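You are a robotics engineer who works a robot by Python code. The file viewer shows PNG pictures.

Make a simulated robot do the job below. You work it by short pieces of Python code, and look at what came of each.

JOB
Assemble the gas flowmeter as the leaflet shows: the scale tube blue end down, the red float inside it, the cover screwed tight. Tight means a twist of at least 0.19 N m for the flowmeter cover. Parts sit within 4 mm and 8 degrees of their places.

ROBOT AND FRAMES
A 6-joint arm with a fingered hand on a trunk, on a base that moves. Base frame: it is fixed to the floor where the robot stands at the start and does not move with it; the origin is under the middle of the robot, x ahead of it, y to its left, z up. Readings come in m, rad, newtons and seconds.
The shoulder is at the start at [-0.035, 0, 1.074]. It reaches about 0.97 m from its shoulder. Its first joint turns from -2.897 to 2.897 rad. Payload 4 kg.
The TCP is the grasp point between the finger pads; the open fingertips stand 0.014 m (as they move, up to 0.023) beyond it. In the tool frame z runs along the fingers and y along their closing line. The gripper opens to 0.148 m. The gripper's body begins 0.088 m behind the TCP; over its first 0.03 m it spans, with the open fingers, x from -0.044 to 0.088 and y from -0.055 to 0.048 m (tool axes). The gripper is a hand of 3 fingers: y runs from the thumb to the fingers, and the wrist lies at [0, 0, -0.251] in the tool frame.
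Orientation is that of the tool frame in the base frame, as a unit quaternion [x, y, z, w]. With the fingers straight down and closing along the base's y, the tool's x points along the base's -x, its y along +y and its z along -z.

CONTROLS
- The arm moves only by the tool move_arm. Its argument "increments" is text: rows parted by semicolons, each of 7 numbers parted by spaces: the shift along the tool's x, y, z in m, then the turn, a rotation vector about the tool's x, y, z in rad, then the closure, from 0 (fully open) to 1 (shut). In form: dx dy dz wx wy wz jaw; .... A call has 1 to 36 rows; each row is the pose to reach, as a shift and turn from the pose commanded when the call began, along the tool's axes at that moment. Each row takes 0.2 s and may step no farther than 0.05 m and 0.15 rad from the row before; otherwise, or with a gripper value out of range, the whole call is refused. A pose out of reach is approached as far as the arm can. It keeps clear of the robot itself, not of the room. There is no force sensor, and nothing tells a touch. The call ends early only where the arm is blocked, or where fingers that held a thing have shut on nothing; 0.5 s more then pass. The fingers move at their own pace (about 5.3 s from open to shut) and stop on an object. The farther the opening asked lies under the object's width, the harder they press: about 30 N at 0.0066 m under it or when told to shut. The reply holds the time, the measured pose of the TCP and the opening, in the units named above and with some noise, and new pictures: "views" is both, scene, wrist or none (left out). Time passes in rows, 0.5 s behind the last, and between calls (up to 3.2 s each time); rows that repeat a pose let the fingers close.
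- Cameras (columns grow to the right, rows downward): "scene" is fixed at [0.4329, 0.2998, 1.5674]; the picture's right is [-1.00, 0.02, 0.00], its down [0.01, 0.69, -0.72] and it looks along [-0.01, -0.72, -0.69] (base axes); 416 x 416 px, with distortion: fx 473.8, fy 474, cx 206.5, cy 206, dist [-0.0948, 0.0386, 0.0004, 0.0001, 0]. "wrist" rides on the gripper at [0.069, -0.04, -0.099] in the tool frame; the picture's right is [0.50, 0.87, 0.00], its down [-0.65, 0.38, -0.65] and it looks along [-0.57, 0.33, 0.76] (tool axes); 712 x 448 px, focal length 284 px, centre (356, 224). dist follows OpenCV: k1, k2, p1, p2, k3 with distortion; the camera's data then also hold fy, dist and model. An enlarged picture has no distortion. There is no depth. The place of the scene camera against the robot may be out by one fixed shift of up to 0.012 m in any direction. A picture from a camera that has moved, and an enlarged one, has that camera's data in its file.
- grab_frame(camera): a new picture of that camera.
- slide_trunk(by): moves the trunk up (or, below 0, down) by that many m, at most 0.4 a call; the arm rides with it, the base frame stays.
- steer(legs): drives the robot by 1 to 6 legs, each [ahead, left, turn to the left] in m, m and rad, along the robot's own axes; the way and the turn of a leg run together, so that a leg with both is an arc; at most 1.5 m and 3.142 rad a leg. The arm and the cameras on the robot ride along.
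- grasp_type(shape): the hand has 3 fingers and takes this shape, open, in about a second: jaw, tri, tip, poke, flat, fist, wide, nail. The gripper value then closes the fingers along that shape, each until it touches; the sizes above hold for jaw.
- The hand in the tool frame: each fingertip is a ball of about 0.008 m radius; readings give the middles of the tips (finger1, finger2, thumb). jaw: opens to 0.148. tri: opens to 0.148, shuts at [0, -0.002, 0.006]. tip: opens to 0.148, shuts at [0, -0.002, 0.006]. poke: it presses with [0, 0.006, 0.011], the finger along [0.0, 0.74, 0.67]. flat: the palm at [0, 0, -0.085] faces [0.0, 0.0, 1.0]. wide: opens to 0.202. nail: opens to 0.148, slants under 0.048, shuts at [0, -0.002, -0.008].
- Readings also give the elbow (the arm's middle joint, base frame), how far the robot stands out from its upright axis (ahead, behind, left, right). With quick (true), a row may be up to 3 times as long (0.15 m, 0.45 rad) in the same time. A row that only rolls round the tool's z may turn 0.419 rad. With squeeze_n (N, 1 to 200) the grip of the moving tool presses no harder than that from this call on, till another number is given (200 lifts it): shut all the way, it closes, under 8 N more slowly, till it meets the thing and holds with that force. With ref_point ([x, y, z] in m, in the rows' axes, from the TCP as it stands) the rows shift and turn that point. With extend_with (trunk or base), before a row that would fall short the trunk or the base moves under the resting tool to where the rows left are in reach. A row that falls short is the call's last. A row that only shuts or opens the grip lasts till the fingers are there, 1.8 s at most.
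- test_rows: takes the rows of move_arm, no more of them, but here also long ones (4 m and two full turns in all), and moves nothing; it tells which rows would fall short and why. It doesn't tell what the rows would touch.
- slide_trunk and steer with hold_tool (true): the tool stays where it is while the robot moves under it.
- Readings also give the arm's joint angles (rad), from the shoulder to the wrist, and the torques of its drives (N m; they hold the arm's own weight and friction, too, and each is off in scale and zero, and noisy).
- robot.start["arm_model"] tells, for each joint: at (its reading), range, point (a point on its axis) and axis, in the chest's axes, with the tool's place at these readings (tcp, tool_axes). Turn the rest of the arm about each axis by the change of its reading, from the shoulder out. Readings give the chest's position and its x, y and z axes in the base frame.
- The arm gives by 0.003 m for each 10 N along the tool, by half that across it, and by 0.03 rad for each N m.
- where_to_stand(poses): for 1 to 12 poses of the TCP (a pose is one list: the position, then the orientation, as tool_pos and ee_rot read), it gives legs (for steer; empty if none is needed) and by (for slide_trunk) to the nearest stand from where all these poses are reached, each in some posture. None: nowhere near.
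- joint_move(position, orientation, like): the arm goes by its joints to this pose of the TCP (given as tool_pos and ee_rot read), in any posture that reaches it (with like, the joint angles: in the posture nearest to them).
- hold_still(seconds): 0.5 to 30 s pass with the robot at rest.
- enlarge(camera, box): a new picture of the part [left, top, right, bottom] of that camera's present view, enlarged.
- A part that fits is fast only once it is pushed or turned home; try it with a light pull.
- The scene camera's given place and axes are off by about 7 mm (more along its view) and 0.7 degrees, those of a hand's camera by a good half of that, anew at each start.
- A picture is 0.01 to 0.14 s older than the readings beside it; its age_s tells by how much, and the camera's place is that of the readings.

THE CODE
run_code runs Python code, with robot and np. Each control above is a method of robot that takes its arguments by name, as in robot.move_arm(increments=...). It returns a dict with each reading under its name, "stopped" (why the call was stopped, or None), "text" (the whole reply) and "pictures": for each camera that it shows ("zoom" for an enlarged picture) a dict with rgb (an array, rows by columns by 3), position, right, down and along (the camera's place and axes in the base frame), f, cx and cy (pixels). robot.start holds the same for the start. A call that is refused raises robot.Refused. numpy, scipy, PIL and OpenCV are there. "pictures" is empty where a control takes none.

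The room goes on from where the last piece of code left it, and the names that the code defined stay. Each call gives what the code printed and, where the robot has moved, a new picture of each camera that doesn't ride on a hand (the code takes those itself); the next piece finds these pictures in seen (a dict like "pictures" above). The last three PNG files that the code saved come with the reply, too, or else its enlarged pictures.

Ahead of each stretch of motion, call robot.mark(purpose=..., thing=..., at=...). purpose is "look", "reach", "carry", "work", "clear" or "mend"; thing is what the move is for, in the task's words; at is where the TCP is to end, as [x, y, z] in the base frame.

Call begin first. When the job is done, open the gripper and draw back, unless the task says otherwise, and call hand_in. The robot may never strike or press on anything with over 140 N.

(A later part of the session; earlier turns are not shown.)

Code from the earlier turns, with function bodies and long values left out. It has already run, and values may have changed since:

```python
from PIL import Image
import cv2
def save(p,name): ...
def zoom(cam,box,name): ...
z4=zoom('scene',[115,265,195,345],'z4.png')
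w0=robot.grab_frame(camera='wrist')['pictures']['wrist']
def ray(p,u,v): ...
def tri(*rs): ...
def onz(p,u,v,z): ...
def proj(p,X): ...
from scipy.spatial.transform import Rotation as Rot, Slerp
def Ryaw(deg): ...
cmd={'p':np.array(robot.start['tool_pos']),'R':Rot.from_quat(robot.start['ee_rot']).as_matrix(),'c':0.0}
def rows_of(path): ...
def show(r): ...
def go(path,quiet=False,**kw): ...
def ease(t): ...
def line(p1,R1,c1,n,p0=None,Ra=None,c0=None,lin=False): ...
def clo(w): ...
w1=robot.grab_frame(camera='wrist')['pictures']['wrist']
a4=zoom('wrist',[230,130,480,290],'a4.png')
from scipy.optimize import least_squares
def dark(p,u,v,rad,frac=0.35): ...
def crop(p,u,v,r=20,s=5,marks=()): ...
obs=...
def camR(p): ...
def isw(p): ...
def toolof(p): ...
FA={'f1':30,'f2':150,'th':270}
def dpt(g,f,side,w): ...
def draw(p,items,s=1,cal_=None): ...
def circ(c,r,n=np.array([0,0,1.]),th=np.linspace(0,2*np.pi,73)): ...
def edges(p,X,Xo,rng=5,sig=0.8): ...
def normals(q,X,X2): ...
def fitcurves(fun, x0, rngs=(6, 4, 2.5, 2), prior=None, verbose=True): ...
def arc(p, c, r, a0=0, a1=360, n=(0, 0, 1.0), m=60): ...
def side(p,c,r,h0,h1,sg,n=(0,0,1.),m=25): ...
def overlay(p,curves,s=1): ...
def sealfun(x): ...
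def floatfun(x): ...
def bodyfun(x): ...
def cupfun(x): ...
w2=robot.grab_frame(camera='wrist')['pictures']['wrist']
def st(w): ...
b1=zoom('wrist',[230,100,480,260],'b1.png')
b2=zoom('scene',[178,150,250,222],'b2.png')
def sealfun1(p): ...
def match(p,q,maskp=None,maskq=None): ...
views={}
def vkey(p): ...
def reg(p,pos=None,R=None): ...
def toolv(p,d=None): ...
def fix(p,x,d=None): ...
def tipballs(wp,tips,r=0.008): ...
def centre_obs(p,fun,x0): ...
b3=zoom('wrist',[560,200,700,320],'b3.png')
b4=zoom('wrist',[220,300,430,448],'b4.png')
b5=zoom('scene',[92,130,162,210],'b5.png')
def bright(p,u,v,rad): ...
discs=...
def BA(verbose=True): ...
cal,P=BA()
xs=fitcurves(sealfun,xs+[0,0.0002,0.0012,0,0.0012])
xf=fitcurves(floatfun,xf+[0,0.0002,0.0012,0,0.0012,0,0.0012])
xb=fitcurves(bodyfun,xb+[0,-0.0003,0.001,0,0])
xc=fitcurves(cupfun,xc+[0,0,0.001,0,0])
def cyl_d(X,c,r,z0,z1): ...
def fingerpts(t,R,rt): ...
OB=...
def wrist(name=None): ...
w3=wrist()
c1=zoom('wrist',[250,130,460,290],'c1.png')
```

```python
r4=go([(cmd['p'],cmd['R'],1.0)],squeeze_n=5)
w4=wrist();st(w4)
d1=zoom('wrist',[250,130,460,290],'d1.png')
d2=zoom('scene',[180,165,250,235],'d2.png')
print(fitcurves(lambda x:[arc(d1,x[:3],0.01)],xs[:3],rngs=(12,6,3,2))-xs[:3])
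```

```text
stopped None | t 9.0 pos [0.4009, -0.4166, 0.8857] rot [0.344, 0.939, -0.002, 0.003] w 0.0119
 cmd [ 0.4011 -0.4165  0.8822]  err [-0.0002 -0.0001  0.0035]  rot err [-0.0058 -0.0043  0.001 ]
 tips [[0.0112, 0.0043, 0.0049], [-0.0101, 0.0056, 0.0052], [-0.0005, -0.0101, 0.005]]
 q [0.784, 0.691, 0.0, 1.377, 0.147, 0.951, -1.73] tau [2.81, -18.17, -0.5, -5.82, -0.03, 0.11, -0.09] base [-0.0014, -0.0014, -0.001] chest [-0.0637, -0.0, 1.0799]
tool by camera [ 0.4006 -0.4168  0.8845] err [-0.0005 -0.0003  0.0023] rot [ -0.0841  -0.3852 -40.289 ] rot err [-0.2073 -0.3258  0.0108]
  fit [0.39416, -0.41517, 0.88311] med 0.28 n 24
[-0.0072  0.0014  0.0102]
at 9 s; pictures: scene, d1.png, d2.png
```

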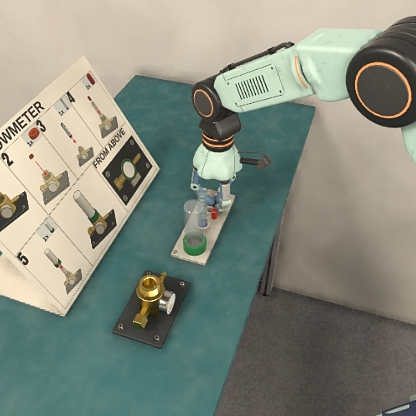

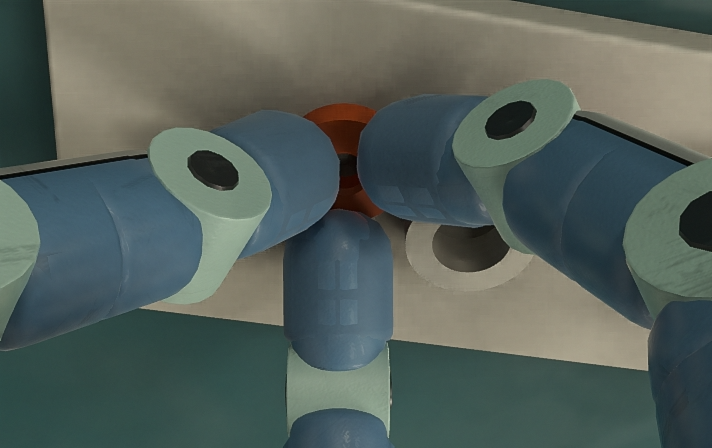

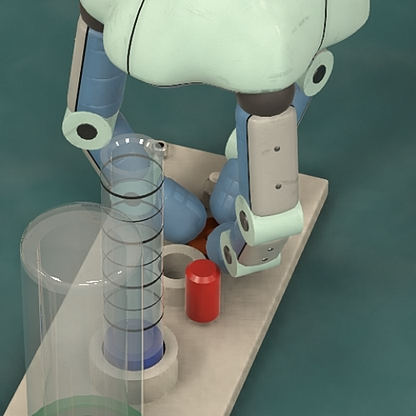

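```python
robot.mark(purpose='mend',thing='seal ring',at=[0.4011,-0.4165,0.910])
r5=go(line([0.4011,-0.4165,0.910],cmd['R'],0.80,4,c0=0.90))
r6=robot.grasp_type(shape='nail');show(r6);print(r6['text'])
w5=wrist('w5.png')
e2=zoom('scene',[180,165,250,235],'e2.png')
```

```text
stopped None | t 10.3 pos [0.4003, -0.4178, 0.9108] rot [0.344, 0.939, -0.002, 0.003] w 0.0297
 cmd [ 0.4011 -0.4165  0.91  ]  err [-0.0008 -0.0013  0.0008]  rot err [-0.0058 -0.0043  0.001 ]
 tips [[0.0186, 0.0107, 0.0064], [-0.0183, 0.0105, 0.0057], [0.0013, -0.0213, 0.0055]]
 q [0.787, 0.656, 0.0, 1.36, 0.141, 1.004, -1.724] tau [2.73, -20.42, -0.52, -7.72, 0.14, 0.15, -0.11] base [-0.0014, -0.0014, -0.001] chest [-0.0635, -0.0003, 1.0799]
stopped None | t 11.2 pos [0.4003, -0.4176, 0.9107] rot [0.344, 0.939, -0.002, 0.003] w 0.1404
 cmd [ 0.4011 -0.4165  0.91  ]  err [-0.0008 -0.0011  0.0007]  rot err [-0.0058 -0.0043  0.001 ]
 tips [[0.0703, 0.0403, 0.0062], [-0.0697, 0.0411, 0.0064], [0.0004, -0.0817, 0.0063]]
 q [0.787, 0.656, 0.0, 1.36, 0.141, 1.005, -1.724] tau [2.61, -20.18, -0.48, -7.48, 0.18, 0.07, -0.11] base [-0.0014, -0.0014, -0.001] chest [-0.0635, -0.0003, 1.0799]
clock: 11.2
tool_pos: [0.4003, -0.4176, 0.9107]
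ee_rot: [0.344, 0.939, -0.002, 0.003]
grip_width: 0.1404
shape: nail
fingertips: [[0.0703, 0.0403, 0.0062], [-0.0697, 0.0411, 0.0064], [0.0004, -0.0817, 0.0063]]
joint angles: [0.787, 0.656, 0.0, 1.36, 0.141, 1.005, -1.724]
joint torques: [2.61, -20.18, -0.48, -7.48, 0.18, 0.07, -0.11]
elbow: [0.1911, -0.1846, 1.3117]
trunk travel left (down, up): [-0.227, 0.09]
robot x, y, heading: [-0.0014, -0.0014, -0.001]
stands out: [0.492, 0.302, 0.36, 0.492]
chest position: [-0.0635, -0.0003, 1.0799]
chest axes: [[0.9858, 0.0, -0.1679], [0.0, 1.0, 0.0], [0.1679, 0.0, 0.9858]]
at 11 s; pictures: scene, w5.png, e2.png
```

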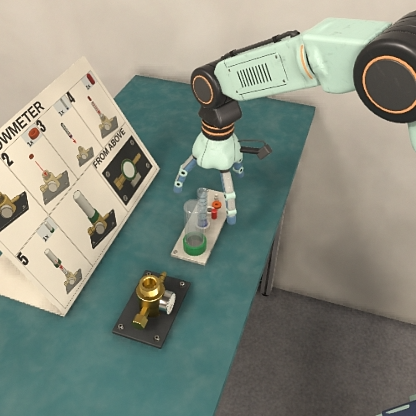

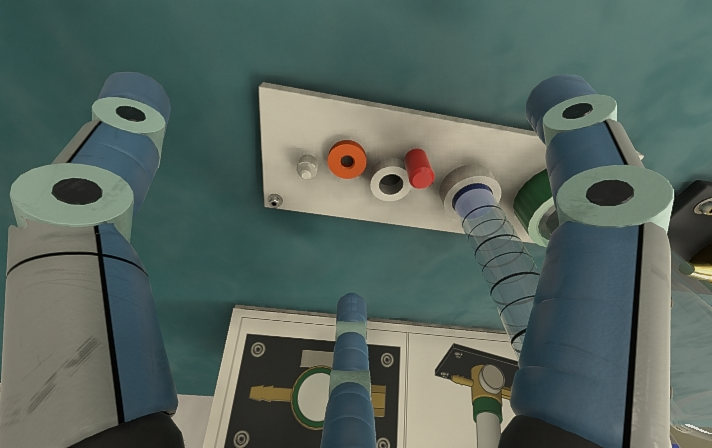

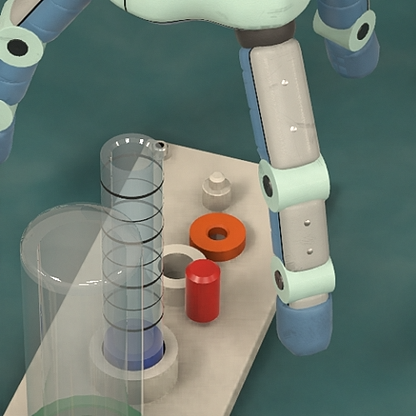

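```python
e1=zoom('wrist',[255,110,445,230],'e1.png')
e3=zoom('wrist',[400,150,600,360],'e3.png')
xs2=fitcurves(lambda x:[arc(p,x[:3],0.01) for p in (e1,e2)],xs[:3]+[-0.001,0,0],rngs=(8,5,3,2))
print(fitcurves(lambda x:[arc(e1,x[:3],xc[3]),arc(e1,x[:3],xc[4])],xc[:3])-xc[:3])
r7=go(line([xs2[0]-0.0003,xs2[1],0.906],cmd['R'],clo(0.030),22),squeeze_n=200)
w6=wrist()
f1=zoom('wrist',[200,130,510,330],'f1.png')
f2=zoom('scene',[178,145,250,217],'f2.png')
```

```text
fit [0.40023, -0.41882, 0.87238] med 0.24 n 120
  fit [0.41487, -0.39766, 0.87706] med 0.02 n 117
[-0.0006 -0.0003  0.    ]
stopped None | t 17.7 pos [0.3996, -0.4191, 0.9068] rot [0.344, 0.939, -0.002, 0.003] w 0.0302
 cmd [ 0.3999 -0.4188  0.906 ]  err [-0.0003 -0.0003  0.0008]  rot err [-0.0058 -0.0043  0.001 ]
 tips [[0.0195, 0.0107, -0.0081], [-0.0184, 0.0108, -0.0084], [-0.0005, -0.0228, -0.0077]]
 q [0.792, 0.663, 0.0, 1.36, 0.143, 0.998, -1.73] tau [2.53, -19.9, -0.49, -7.3, 0.16, 0.04, -0.08] base [-0.0014, -0.0014, -0.001] chest [-0.0635, -0.0003, 1.0799]
at 18 s; pictures: scene, e3.png, f1.png, f2.png
```

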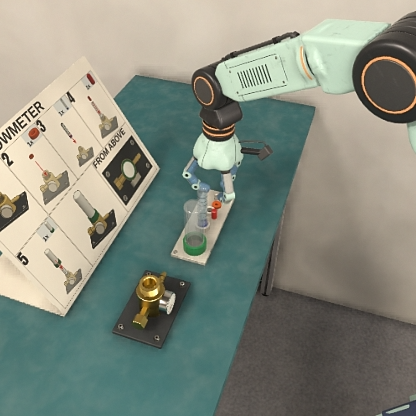

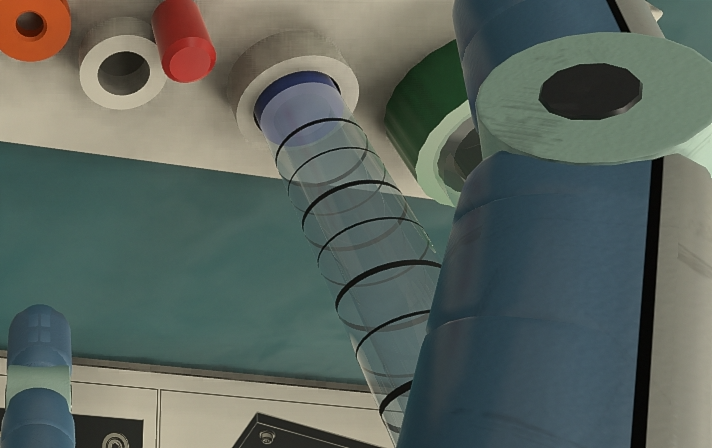

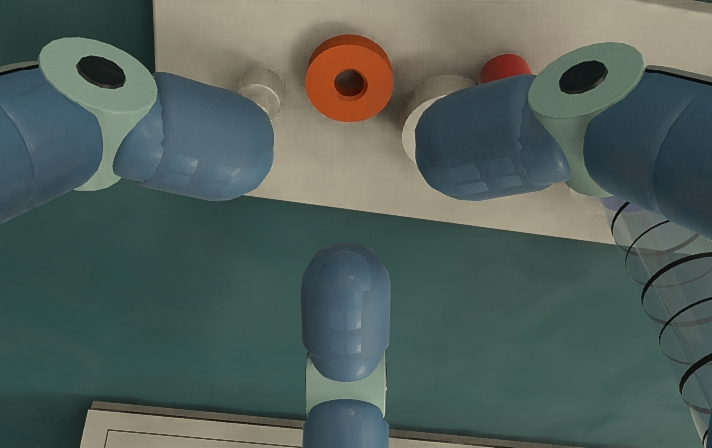

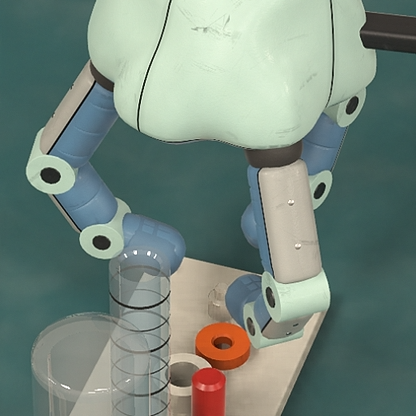

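```python
def disc_rz(p,wp,f,j,sd,u,v,rad):
    u,v=dark(p,u,v,rad,0.5);w=0.0083 if j=='d' else 0.0089
    t,R=toolv(wp);o,d=ray(fix(p,cal),u,v);o=R.T@(o-t);d=R.T@d
    an=np.radians(FA[f]);e=np.array([np.cos(an),np.sin(an),0]);tt=np.array([-np.sin(an),np.cos(an),0])
    X=o+d*(sd*w-o@tt)/(d@tt);print(f,j,round(X@e,4),round(X[2],4))
disc_rz(f1,w6,'th','d',1,101,72,38);disc_rz(f1,w6,'f1','d',-1,583,77,38);disc_rz(f2,w6,'f2','d',-1,101,242,15);disc_rz(f2,w6,'f2','m',-1,50,175,17);disc_rz(f2,w6,'th','m',1,352,104,14);disc_rz(f2,w6,'th','d',1,320,190,11)
xs3=fitcurves(lambda x:[arc(p,x[:3],0.01) for p in (f1,f2)],xs2)
xs3=fitcurves(lambda x:[arc(p,x[:3],0.01) for p in (f1,)],xs2)
xs4=fitcurves(lambda x:[arc(p,[x[0],x[1],xs[2]],0.01) for p in (f2,e2)],xs2[:2])
def fingerpts(t,R,rt):
    out={};d=rt-0.0222
    for f,a in FA.items():
        ch=[(rt,-0.008),(0.0445+d,-0.012),(0.061+d*0.8,-0.0445),(0.036,-0.085)]
        ch=np.array([dpt(g,f,0,0) for g in ch]);out[f]=t+np.vstack([np.linspace(ch[i],ch[i+1],20) for i in range(3)])@R.T
    return out
for c in ([0.4003,-0.4186],[0.3995,-0.4184],[0.3990,-0.4183]):
 print(c)
 for yaw in (-44,-43,-42,-41):
  for rt in (0.0222,0.0172):
    F=fingerpts(np.array([*c,0.868]),Ryaw(yaw),rt)
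    print(yaw,rt,{k:float(round(1000*(min(cyl_d(X,*o).min() for X in F.values())-0.008),1)) for k,o in OB.items()})
print(robot.test_rows(increments='0 0 0.03 0 0 0 0.8')['text'])
```

```text
th d 0.044 -0.0151
f1 d 0.0435 -0.0157
f2 d 0.0432 -0.0158
f2 m 0.0607 -0.045
th m 0.0604 -0.0438
th d 0.0439 -0.0143
  fit [0.40045, -0.41871, 0.87252] med 0.24 n 120
  fit [0.40034, -0.4187, 0.87273] med 0.01 n 60
  fit [0.40039, -0.41828] med 0.03 n 120
[0.4003, -0.4186]
-44 0.0222 {'cup': 2.3, 'float': 2.0, 'peg': 2.7, 'pin': 4.9, 'tube': 28.3}
-44 0.0172 {'cup': 1.4, 'float': 2.0, 'peg': 1.3, 'pin': 3.5, 'tube': 28.3}
-43 0.0222 {'cup': 2.6, 'float': 2.5, 'peg': 2.4, 'pin': 4.6, 'tube': 29.2}
-43 0.0172 {'cup': 1.7, 'float': 2.5, 'peg': 1.0, 'pin': 3.2, 'tube': 29.2}
-42 0.0222 {'cup': 3.0, 'float': 3.1, 'peg': 2.0, 'pin': 4.2, 'tube': 30.1}
-42 0.0172 {'cup': 2.0, 'float': 3.1, 'peg': 0.7, 'pin': 2.9, 'tube': 30.1}
-41 0.0222 {'cup': 3.4, 'float': 3.6, 'peg': 1.7, 'pin': 3.9, 'tube': 30.9}
-41 0.0172 {'cup': 2.3, 'float': 3.6, 'peg': 0.4, 'pin': 2.6, 'tube': 30.9}
[0.3995, -0.4184]
-44 0.0222 {'cup': 3.1, 'float': 2.7, 'peg': 3.5, 'pin': 5.7, 'tube': 29.0}
-44 0.0172 {'cup': 2.2, 'float': 2.7, 'peg': 2.0, 'pin': 4.2, 'tube': 29.0}
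-43 0.0222 {'cup': 3.4, 'float': 3.2, 'peg': 3.2, 'pin': 5.4, 'tube': 29.9}
-43 0.0172 {'cup': 2.5, 'float': 3.2, 'peg': 1.8, 'pin': 4.0, 'tube': 29.9}
-42 0.0222 {'cup': 3.8, 'float': 3.8, 'peg': 2.8, 'pin': 5.0, 'tube': 30.8}
-42 0.0172 {'cup': 2.8, 'float': 3.8, 'peg': 1.5, 'pin': 3.7, 'tube': 30.8}
-41 0.0222 {'cup': 4.2, 'float': 4.3, 'peg': 2.5, 'pin': 4.7, 'tube': 31.6}
-41 0.0172 {'cup': 3.1, 'float': 4.3, 'peg': 1.2, 'pin': 3.4, 'tube': 31.6}
[0.399, -0.4183]
-44 0.0222 {'cup': 3.6, 'float': 3.1, 'peg': 4.1, 'pin': 6.3, 'tube': 29.4}
-44 0.0172 {'cup': 2.6, 'float': 3.1, 'peg': 2.5, 'pin': 4.7, 'tube': 29.4}
-43 0.0222 {'cup': 3.9, 'float': 3.7, 'peg': 3.7, 'pin': 5.9, 'tube': 30.3}
-43 0.0172 {'cup': 2.9, 'float': 3.7, 'peg': 2.2, 'pin': 4.4, 'tube': 30.3}
-42 0.0222 {'cup': 4.3, 'float': 4.2, 'peg': 3.4, 'pin': 5.6, 'tube': 31.2}
-42 0.0172 {'cup': 3.2, 'float': 4.2, 'peg': 1.9, 'pin': 4.1, 'tube': 31.2}
-41 0.0222 {'cup': 4.7, 'float': 4.8, 'peg': 3.0, 'pin': 5.2, 'tube': 32.1}
-41 0.0172 {'cup': 3.5, 'float': 4.8, 'peg': 1.6, 'pin': 3.8, 'tube': 32.1}
every row is in reach
fingertips at the last pose, as now bent (base frame): [[0.392, -0.398, 0.885], [0.421, -0.423, 0.885], [0.385, -0.437, 0.885]]
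at 18 s; pictures: scene
```

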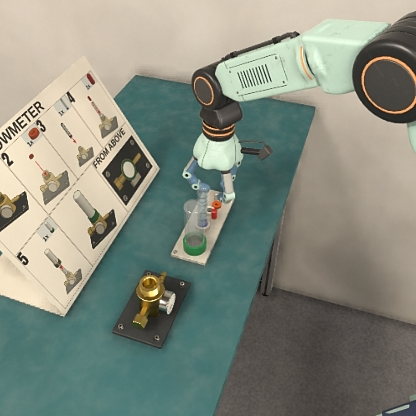

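```python
robot.mark(purpose='reach',thing='seal ring',at=[0.4000,-0.4185,0.868])
r8=go(line([0.4000,-0.4185,0.868],Ryaw(-43),cmd['c'],7))
w7=wrist()
g1=zoom('wrist',[250,150,460,310],'g1.png')
g2=zoom('scene',[180,165,250,235],'g2.png')
print(fitcurves(lambda x:[arc(g1,x[:3],0.01)],xs3[:3],rngs=(10,6,3,2))-xs3[:3])
```

```text
stopped None | t 19.5 pos [0.3995, -0.4197, 0.8679] rot [0.366, 0.931, -0.001, 0.001] w 0.0302
 cmd [ 0.4    -0.4185  0.868 ]  err [-0.0005 -0.0012 -0.0001]  rot err [-0.0026 -0.0011  0.0014]
 tips [[0.0195, 0.0107, -0.0081], [-0.0184, 0.0108, -0.0084], [-0.0005, -0.0228, -0.0077]]
 q [0.784, 0.717, 0.0, 1.375, 0.148, 0.93, -1.686] tau [2.64, -20.6, -0.51, -7.34, 0.18, 0.02, -0.12] base [-0.0014, -0.0014, -0.001] chest [-0.0635, -0.0003, 1.0799]
  fit [0.39998, -0.41881, 0.8732] med 0.01 n 60
[-0.0004 -0.0001  0.0005]
at 20 s; pictures: scene, g1.png, g2.png
```

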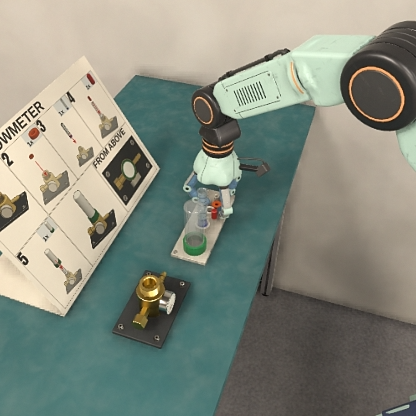

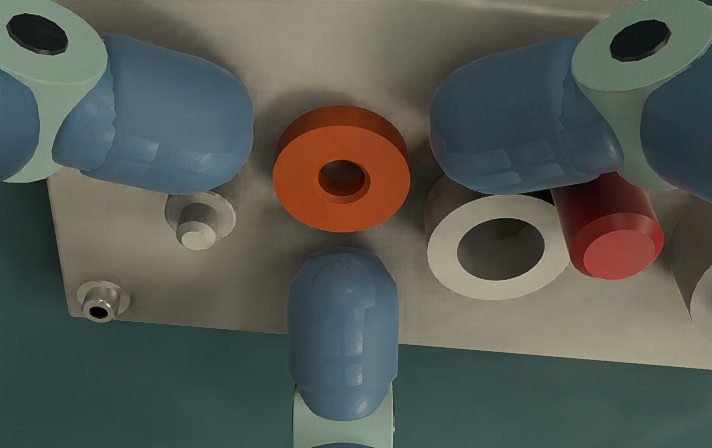

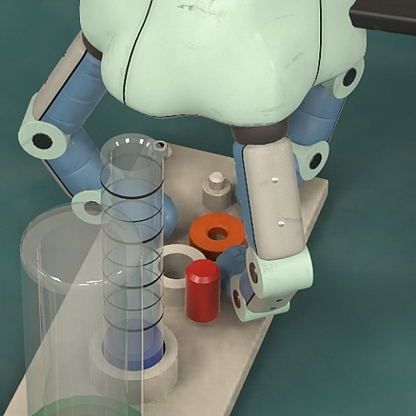

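```python
r9=go(line([0.3999,-0.4186,0.8665],cmd['R'],cmd['c'],1))
w8=wrist()
g1=zoom('wrist',[250,150,460,310],'g1.png')
print(fitcurves(lambda x:[arc(g1,x[:3],0.01)],xs3[:3],rngs=(10,6,3,2))-xs3[:3])
```

```text
stopped None | t 20.0 pos [0.4005, -0.4203, 0.8679] rot [0.366, 0.931, -0.001, 0.001] w 0.0303
 cmd [ 0.3999 -0.4186  0.8665]  err [ 0.0006 -0.0017  0.0014]  rot err [-0.0026 -0.0011  0.0014]
 tips [[0.0195, 0.0107, -0.0081], [-0.0184, 0.0108, -0.0084], [-0.0005, -0.0228, -0.0077]]
 q [0.782, 0.719, 0.0, 1.375, 0.148, 0.927, -1.686] tau [2.68, -19.29, -0.49, -6.47, 0.22, -0.03, -0.13] base [-0.0014, -0.0014, -0.001] chest [-0.0636, -0.0003, 1.0799]
  fit [0.39971, -0.41888, 0.87253] med 0.01 n 60
[-0.0006 -0.0002 -0.0002]
at 20 s; pictures: scene, g1.png
```

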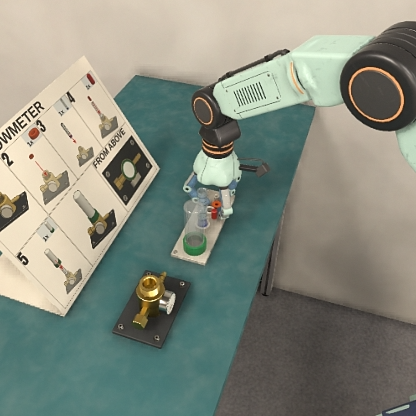

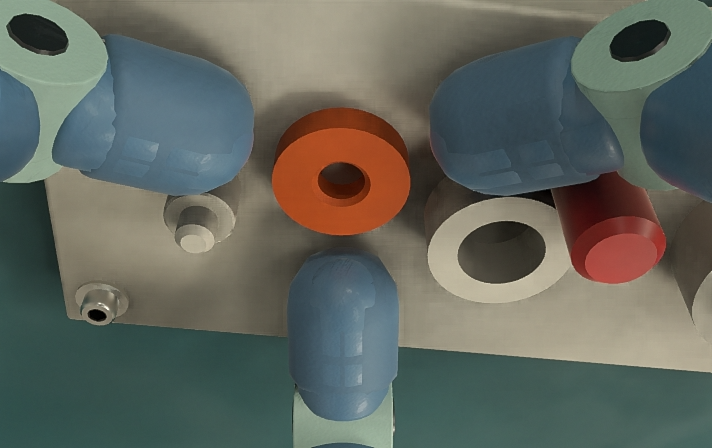

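```python
r10=go([(cmd['p'],cmd['R'],1.0)],squeeze_n=5)
w9=wrist()
g1=zoom('wrist',[250,150,460,310],'g1.png')
g2=zoom('scene',[180,165,250,235],'g2.png')
print(fitcurves(lambda x:[arc(g1,x[:3],0.01)],xs3[:3],rngs=(10,6,3,2))-xs3[:3])
```

```text
stopped None | t 21.3 pos [0.4005, -0.4202, 0.8682] rot [0.366, 0.931, -0.001, 0.001] w 0.017
 cmd [ 0.3999 -0.4186  0.8665]  err [ 0.0006 -0.0016  0.0017]  rot err [-0.0026 -0.0011  0.0014]
 tips [[0.0125, 0.0087, -0.0084], [-0.0128, 0.0068, -0.0088], [0.0006, -0.0159, -0.0091]]
 q [0.782, 0.719, 0.0, 1.375, 0.148, 0.929, -1.688] tau [2.71, -18.94, -0.52, -6.45, 0.11, 0.16, -0.1] base [-0.0014, -0.0014, -0.001] chest [-0.0636, -0.0001, 1.0799]
  fit [0.39896, -0.41918, 0.87233] med 0.13 n 30
[-0.0014 -0.0005 -0.0004]
at 21 s; pictures: scene, g1.png, g2.png
```

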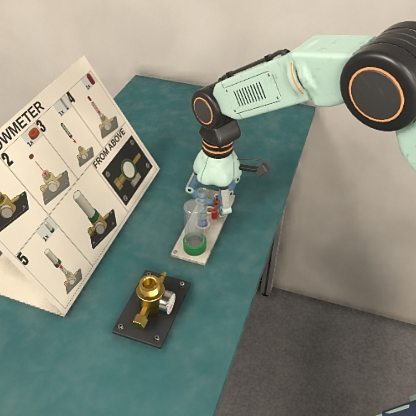

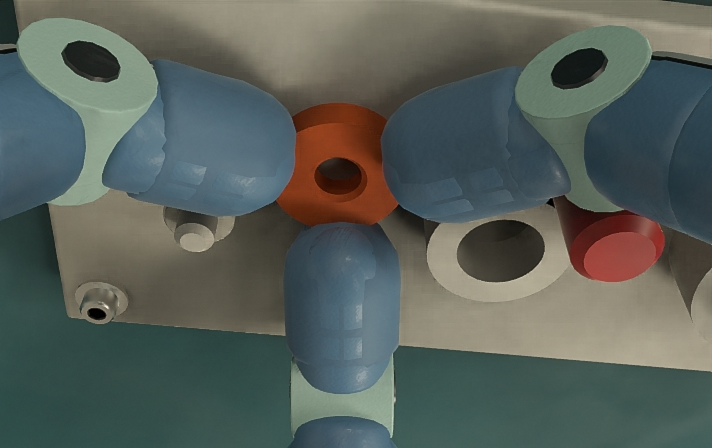

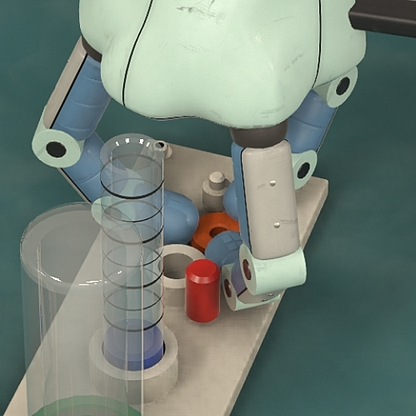

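```python
robot.mark(purpose='carry',thing='seal ring',at=[0.5195,-0.1695,0.935])
r11=go(line(cmd['p']+[0,0,0.032],cmd['R'],1.0,4,lin=True))
w10=wrist()
g1=zoom('wrist',[290,170,415,270],'g1.png')
g2=zoom('scene',[180,160,250,230],'g2.png')
x=fitcurves(lambda x:[arc(g1,x[:3],0.01)],xs3[:3]+[-0.001,0,0.0315],rngs=(10,6,3,2));print(cmd['R'].T@(x-cmd['p']))
```

```text
stopped None | t 22.6 pos [0.3998, -0.4187, 0.9007] rot [0.366, 0.931, -0.001, 0.001] w 0.0155
 cmd [ 0.3999 -0.4186  0.8985]  err [-0.0001 -0.0001  0.0022]  rot err [-0.0026 -0.0011  0.0014]
 tips [[0.0125, 0.0087, -0.0084], [-0.0128, 0.0068, -0.0088], [0.0001, -0.0162, -0.0079]]
 q [0.789, 0.672, 0.0, 1.363, 0.143, 0.986, -1.684] tau [2.8, -19.83, -0.5, -7.69, 0.16, 0.15, -0.1] base [-0.0014, -0.0014, -0.001] chest [-0.0635, -0.0003, 1.0799]
  fit [0.3966, -0.41652, 0.90745] med 0.51 n 18
[ 0.0038 -0.0007 -0.009 ]
at 23 s; pictures: scene, g1.png, g2.png
```

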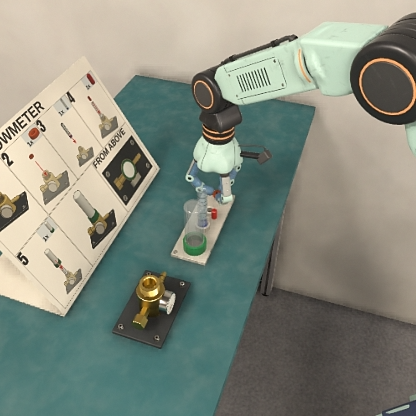

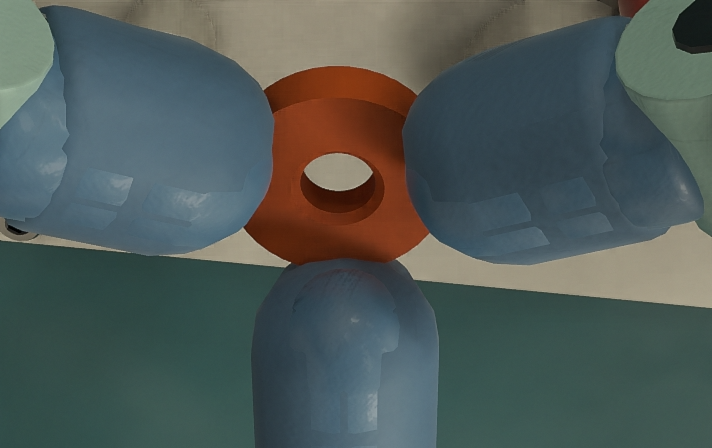

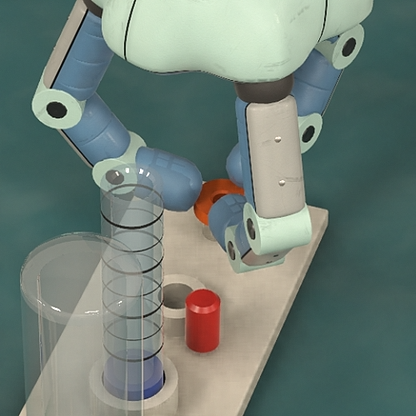

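```python
from scipy.special import comb
def bez(ctrl,R1,c1,n,s0=0.0,s1=1.0,cs=(0,1)):
    C=np.array([cmd['p']]+[np.array(c,float) for c in ctrl]);k=len(C)-1;t=np.linspace(0,1,400)
    B=sum(comb(k,i)*((t**i)*(1-t)**(k-i))[:,None]*C[i] for i in range(k+1))
    L=np.r_[0,np.cumsum(np.linalg.norm(np.diff(B,axis=0),axis=1))];L/=L[-1]
    w=Rot.from_matrix(R1@cmd['R'].T).as_rotvec();out=[]
    for i in range(1,n+1):
        s=ease(i/n);p=np.array([np.interp(s,L,B[:,j]) for j in range(3)])
        u=ease(np.clip((i/n-s0)/(s1-s0),0,1));v=np.clip((i/n-cs[0])/(cs[1]-cs[0]),0,1)
        out.append((p,Rot.from_rotvec(w*u).as_matrix()@cmd['R'],cmd['c']+(c1-cmd['c'])*v))
    return out
OB['cover']=((0.447,-0.305),0.025,0.868,0.982);OB['body']=(xb,0.025,0.868,0.935)
def clear(path,fp):
    print({k:round(1000*float(min(cyl_d(X,*o).min() for p,R,c in path for X in fp(p,R,c).values())-0.009),1) for k,o in OB.items()})
path=bez([[0.398,-0.420,1.02],[0.39,-0.42,1.05],[0.5195,-0.1695,1.04],[0.5195,-0.1695,1.02],[0.5198,-0.169,0.950]],Ryaw(8),1.0,20,0.3,0.85)
clear(path,lambda p,R,c:fingerpts(p,R,0.0155))
print(np.array([p for p,_,_ in path]))
print(robot.test_rows(increments=rows_of(path))['text'])
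```

```text
{'cup': 25.0, 'float': 15.9, 'peg': 25.2, 'pin': 21.7, 'tube': 28.3, 'cover': 42.1, 'body': 14.0}
[[ 0.3999 -0.4186  0.9015]
 [ 0.3997 -0.4187  0.91  ]
 [ 0.3995 -0.4187  0.9235]
 [ 0.3994 -0.418   0.9413]
 [ 0.4002 -0.4149  0.9626]
 [ 0.4035 -0.4063  0.9852]
 [ 0.411  -0.3892  1.0046]
 [ 0.4218 -0.3658  1.0175]
 [ 0.4344 -0.3395  1.025 ]
 [ 0.4478 -0.312   1.0288]
 [ 0.4614 -0.2844  1.0297]
 [ 0.4748 -0.2575  1.0282]
 [ 0.4877 -0.2319  1.0242]
 [ 0.4996 -0.2085  1.0174]
 [ 0.5096 -0.1888  1.0069]
 [ 0.5164 -0.1755  0.9916]
 [ 0.5191 -0.1703  0.9749]
 [ 0.5197 -0.1692  0.9615]
 [ 0.5198 -0.169   0.953 ]
 [ 0.5198 -0.169   0.95  ]]
every row is in reach
fingertips at the last pose, as now bent (base frame): [[0.506, -0.163, 0.96], [0.531, -0.161, 0.96], [0.522, -0.185, 0.959]]
at 23 s; pictures: scene
```

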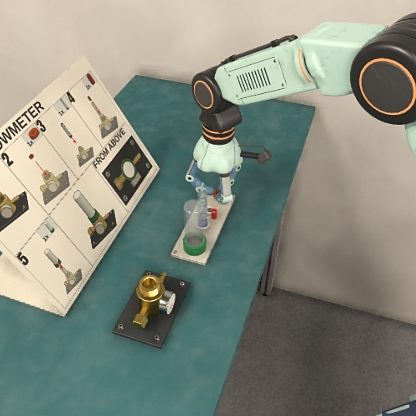

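```python
r12=go(path)
w11=wrist('w11.png')
i1=zoom('wrist',[280,140,425,270],'i1.png')
i2=zoom('scene',[115,245,185,315],'i2.png')
```

```text
stopped None | t 26.9 pos [0.5195, -0.1702, 0.951] rot [-0.069, 0.998, -0.001, 0.004] w 0.0152
 cmd [ 0.5198 -0.169   0.95  ]  err [-0.0003 -0.0012  0.001 ]  rot err [-0.0014 -0.0081 -0.0016]
 tips [[0.0129, 0.0069, -0.009], [-0.013, 0.0064, -0.0082], [0.0001, -0.0159, -0.0088]]
 q [0.312, 0.506, 0.0, 1.438, 0.061, 1.03, -2.047] tau [1.16, -19.52, -0.51, -7.31, 0.17, 0.0, -0.09] base [-0.0014, -0.0014, -0.001] chest [-0.0635, -0.0003, 1.0799]
at 27 s; pictures: scene, w11.png, i1.png, i2.png
```

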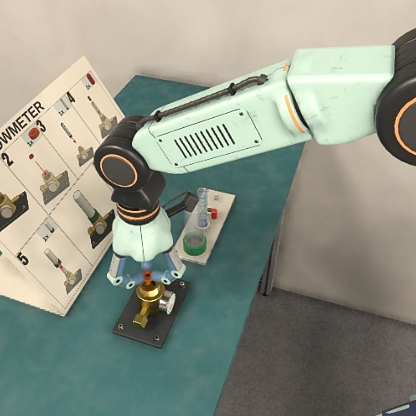

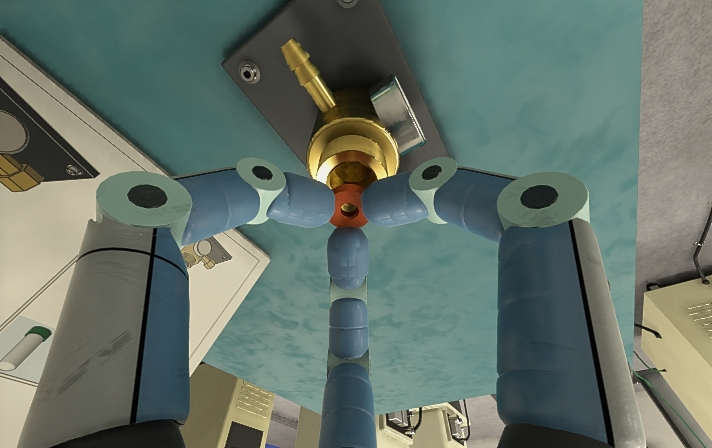

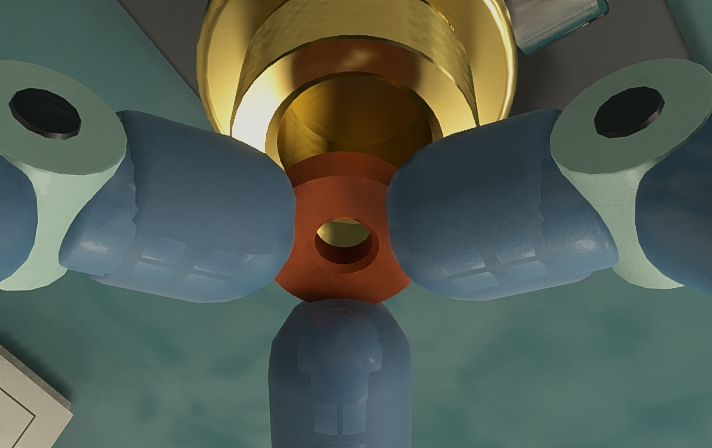

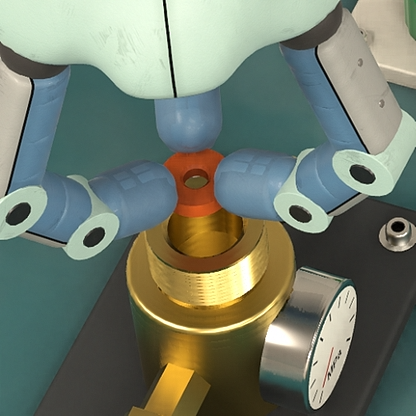

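```python
i3=zoom('wrist',[225,40,415,190],'i3.png')
bf=lambda x:[arc(i1,x[:3],xb[3],-80,80),arc(i1,x[:3],xb[4],-70,70)]
xbw=fitcurves(bf,xb[:3],rngs=(8,5,3,2));print('body seen - map',xbw-xb[:3])
xbw2=fitcurves(bf,xb[:3],rngs=(8,5,3,2),prior=[1,1,0.00002]);print('body seen - map',xbw2-xb[:3])
u=proj(fix(i3,cal),P['b2'])[0];print(u,dark(i3,*u,14))
def nrm(x): return np.array([x[3],x[4],1.])/np.linalg.norm([x[3],x[4],1.])
def sf(x):
    n=nrm(x);c=np.array(x[:3]);out=[]
    for p in (i1,i2):
        out+=[arc(p,c,0.01,-35,35,n,30),arc(p,c-0.005*n,0.01,-40,40,n,30),arc(p,c,0.01,100,145,n,20),arc(p,c,0.01,-145,-100,n,20),arc(p,c,x[5],0,360,n,40),arc(p,c-0.005*n,x[6],130,230,n,15)]
    return out
X,e=tri(ray(fix(i1,cal),346,243),ray(fix(i2,cal),196,177));print(X,e)
xh=fitcurves(sf,[*X,0,0,0.0043,0.0035],rngs=(5,3,2,2))
cs=sf(xh)+bf(xbw)
Image.fromarray(overlay(i1,cs,2)).save('o1.png');Image.fromarray(overlay(i2,cs,4)[400:1200,400:1200]).save('o2.png')
print('seal - bore',xh[:3]-xb[:3],xh[:3]-xbw)
```

```text
fit [0.51907, -0.16906, 0.93316] med 0.27 n 116
body seen - map [-0.0005  0.0005 -0.0015]
  fit [0.51843, -0.1695, 0.93468] med 0.54 n 119
body seen - map [-0.0011  0.0001 -0.    ]
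[132.7597 107.2344] (np.float64(139.14615384615385), np.float64(103.8923076923077))
[ 0.5198 -0.1703  0.954 ] [np.float64(0.0007005860746836095), np.float64(0.0007005860746835641)]
  fit [0.51926, -0.17035, 0.95452, 0.00149, 0.00596, 0.00424, 0.00409] med 0.54 n 274
seal - bore [-0.0003 -0.0008  0.0198] [ 0.0002 -0.0013  0.0214]
at 27 s; pictures: i3.png, o1.png, o2.png
```

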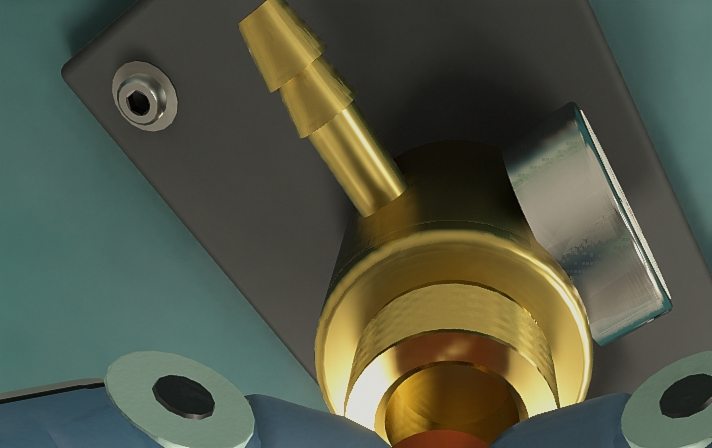

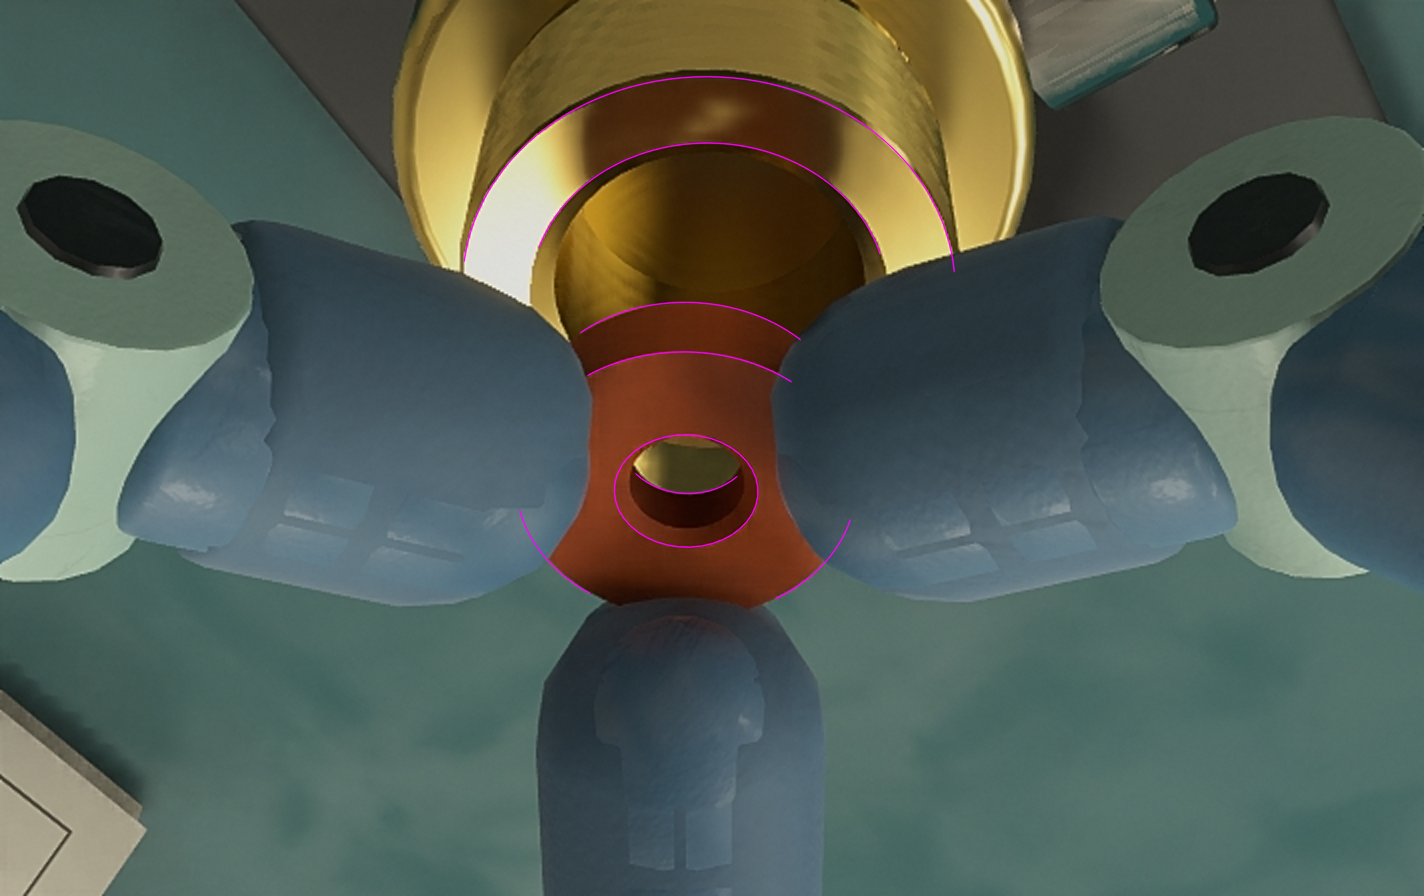

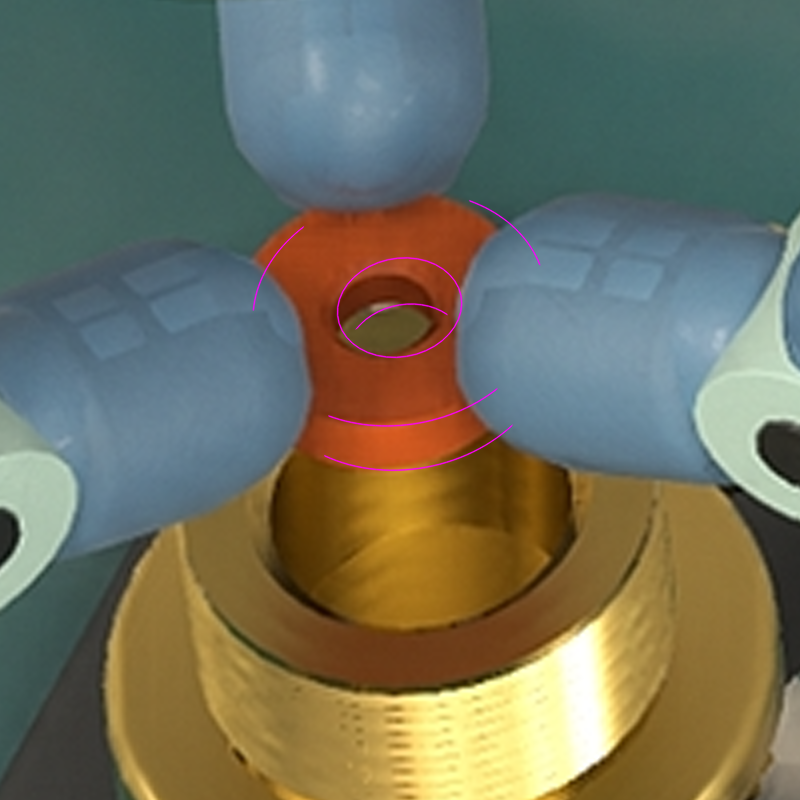

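```python
def fitjoint(wp,r,fun,x0,pts=(),rngs=(8,5,3,2),prior=None,verbose=True):
    v=views[vkey(wp)]
    rot=Rot.from_matrix(toolof(wp)[1]@v['R'].T).as_rotvec()
    d0=np.r_[0,0,0,rot*0.5];x=np.r_[v['d'],x0]
    for rng in rngs:
        v['d']=x[:6].copy();data=[]
        for p,f,t in fun(x[6:]):
            q=fix(p,cal);n=normals(q,f(t),f(t+1e-4));e,ok=edges(p,f(t),n,rng);data.append((n,e,ok))
        def res(y):
            v['d']=y[:6].copy();Q={}
            def F(p):
                if id(p) not in Q: Q[id(p)]=fix(p,cal)
                return Q[id(p)]
            rr=np.concatenate([((proj(F(p),f(t))-e)*n).sum(1)[ok] for (p,f,t),(n,e,ok) in zip(fun(y[6:]),data)])
            rr=np.sign(rr)*0.6*np.sqrt(np.log1p((rr/0.6)**2))
            o=[rr,(y[:6]-d0)/[0.002,0.002,0.002,0.003,0.003,0.003]]
            o+=[(proj(F(p),X)[0]-[u,w])/0.6 for p,X,u,w in pts]
            if prior is not None: o.append((y[6:]-np.array(x0))/np.array(prior))
            return np.concatenate(o)
        s=least_squares(res,x,x_scale=0.001);x=s.x
    v['d']=x[:6].copy()
    if verbose: print(' hand d',x[:6],'obj',np.round(x[6:],5).tolist(),'med',np.round(np.median(abs(s.fun)),2))
    return x[6:]
def sf(x):
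    n=nrm(x);c=np.array(x[:3]);out=[]
    for p in (i1,i2):
        out+=[arc(p,c,0.01,-35,35,n,30),arc(p,c-0.005*n,0.01,-40,40,n,30),arc(p,c,0.01,110,145,n,20),arc(p,c,0.01,-145,-110,n,20),arc(p,c,0.00424,0,360,n,40)]
    return out+bf(xb[:3])
xh=fitjoint(w11,r12,sf,xh[:5],pts=[(i3,P['b2'],139.1,103.9)])
cs=sf(xh)
Image.fromarray(overlay(i1,cs,1.5)).save('o1.png');Image.fromarray(overlay(i2,cs+[arc(i2,xb[:3],xb[3],-90,90),arc(i2,xb[:3],xb[4],-90,90)],4)[400:1200,400:1200]).save('o2.png')
print('seal - bore',xh[:3]-xb[:3])
xbore=fitcurves(lambda x:[arc(z4,[xb[0],xb[1],x[0]],x[1],100,260),arc(z4,[xb[0],xb[1],x[2]],x[1],135,225),arc(i1,[xb[0],xb[1],x[2]],x[1],125,155),arc(i1,[xb[0],xb[1],x[2]],x[1],205,235),arc(i1,[xb[0],xb[1],x[0]],x[1],-90,90)],[xb[2]-0.0015,0.0105,xb[2]-0.018])
```

```text
hand d [ 0.0006 -0.0004  0.0012 -0.0011 -0.0037 -0.0014] obj [0.52037, -0.17029, 0.95474, -0.0197, 0.00037] med 0.22
seal - bore [ 0.0008 -0.0007  0.0201]
  fit [0.93307, 0.01052, 0.91671] med 0.26 n 286
at 27 s; pictures: o1.png, o2.png
```

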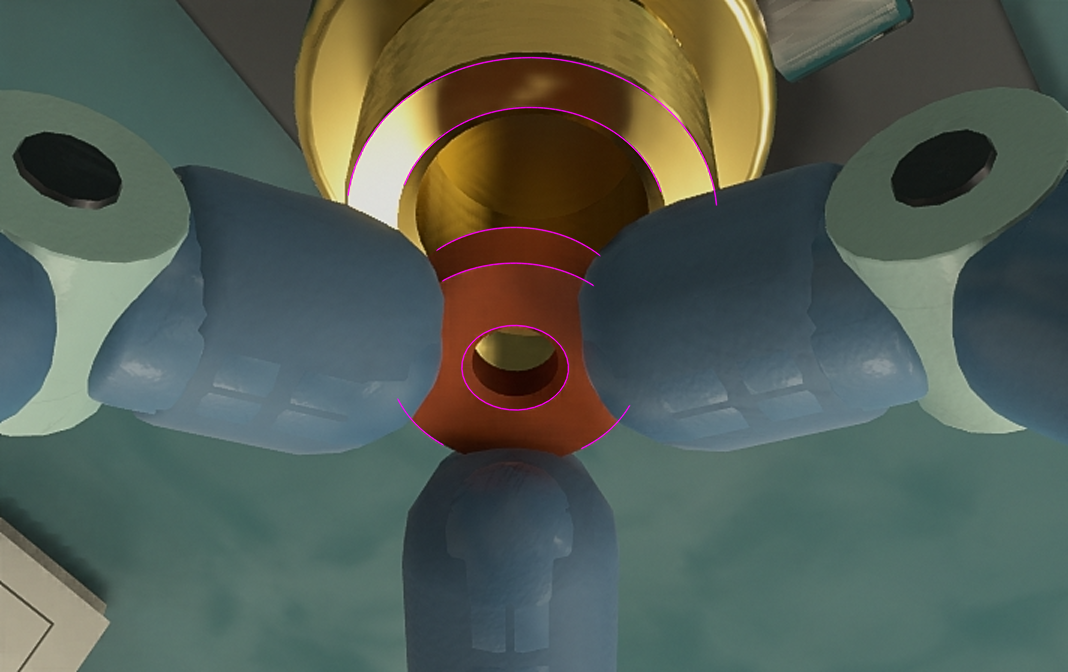

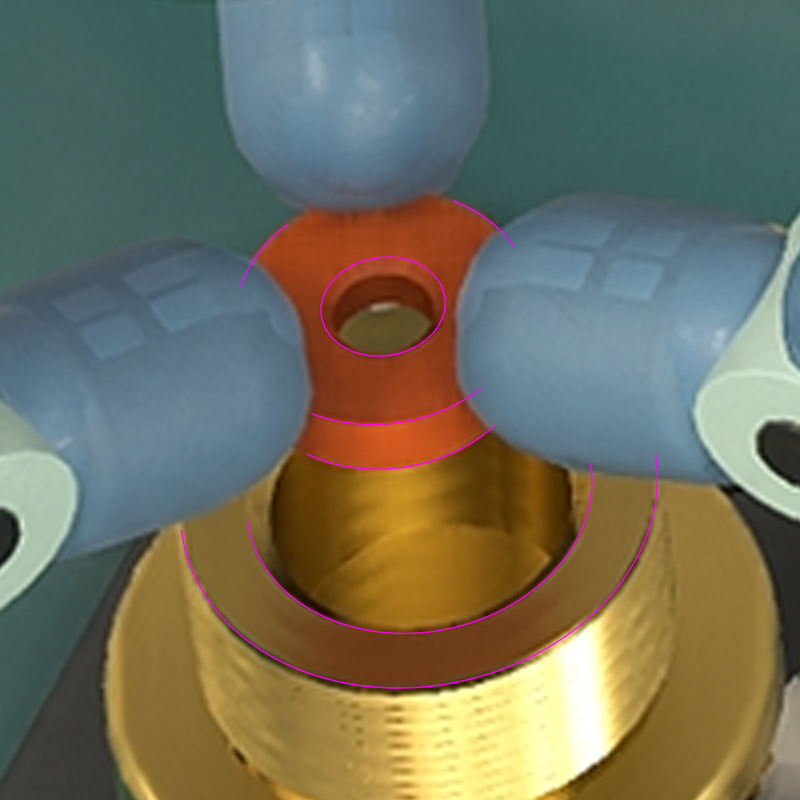

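```python
r13=go(line([0.5189,-0.1683,0.9330],cmd['R'],1.0,5))
w12=wrist()
j1=zoom('wrist',[280,150,425,280],'j1.png')
j2=zoom('scene',[115,250,185,320],'j2.png')
j3=zoom('wrist',[215,40,415,200],'j3.png')
u=proj(fix(j3,cal),P['b2'])[0];ub=dark(j3,u[0]+5,u[1]-3,14);print(u,ub)
def sf(x):
    n=nrm(x);c=np.array(x[:3]);out=[]
    for p in (j1,j2):
        out+=[arc(p,c,0.01,-35,35,n,30),arc(p,c,0.01,110,145,n,20),arc(p,c,0.01,-145,-110,n,20),arc(p,c,0.00424,0,360,n,40)]
    return out+[arc(j1,xb[:3],xb[3],-45,45),arc(j1,xb[:3],xb[4],-35,35)]
views[vkey(w12)]['d']=views[vkey(w11)]['d'].copy()
xh2=fitjoint(w12,r13,sf,xh+[-0.0009,0.0007,-0.017,0,0],pts=[(j3,P['b2'],*ub)])
print('seal - bore',xh2[:3]-xb[:3])
cs=sf(xh2)
Image.fromarray(overlay(j1,cs,1.5)).save('o1.png');Image.fromarray(overlay(j2,cs,4)[400:1200,400:1200]).save('o2.png')
```

```text
stopped None | t 28.4 pos [0.5189, -0.1683, 0.9334] rot [-0.069, 0.998, -0.001, 0.004] w 0.0152
 cmd [ 0.5189 -0.1683  0.933 ]  err [0.     0.     0.0004]  rot err [-0.0014 -0.0081 -0.0016]
 tips [[0.0129, 0.0069, -0.009], [-0.013, 0.0064, -0.0082], [0.0001, -0.0159, -0.0088]]
 q [0.311, 0.522, 0.0, 1.463, 0.061, 0.991, -2.047] tau [1.08, -19.0, -0.53, -7.38, 0.16, -0.02, -0.09] base [-0.0014, -0.0014, -0.001] chest [-0.0635, -0.0003, 1.0799]
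[127.3048 126.8526] (np.float64(131.19132653061226), np.float64(124.32908163265306))
 hand d [-0.0001 -0.      0.0016 -0.0009 -0.0039 -0.0007] obj [0.51896, -0.16909, 0.93794, -0.02721, 0.00054] med 0.24
seal - bore [-0.0006  0.0005  0.0033]
at 28 s; pictures: scene, j3.png, o1.png, o2.png
```

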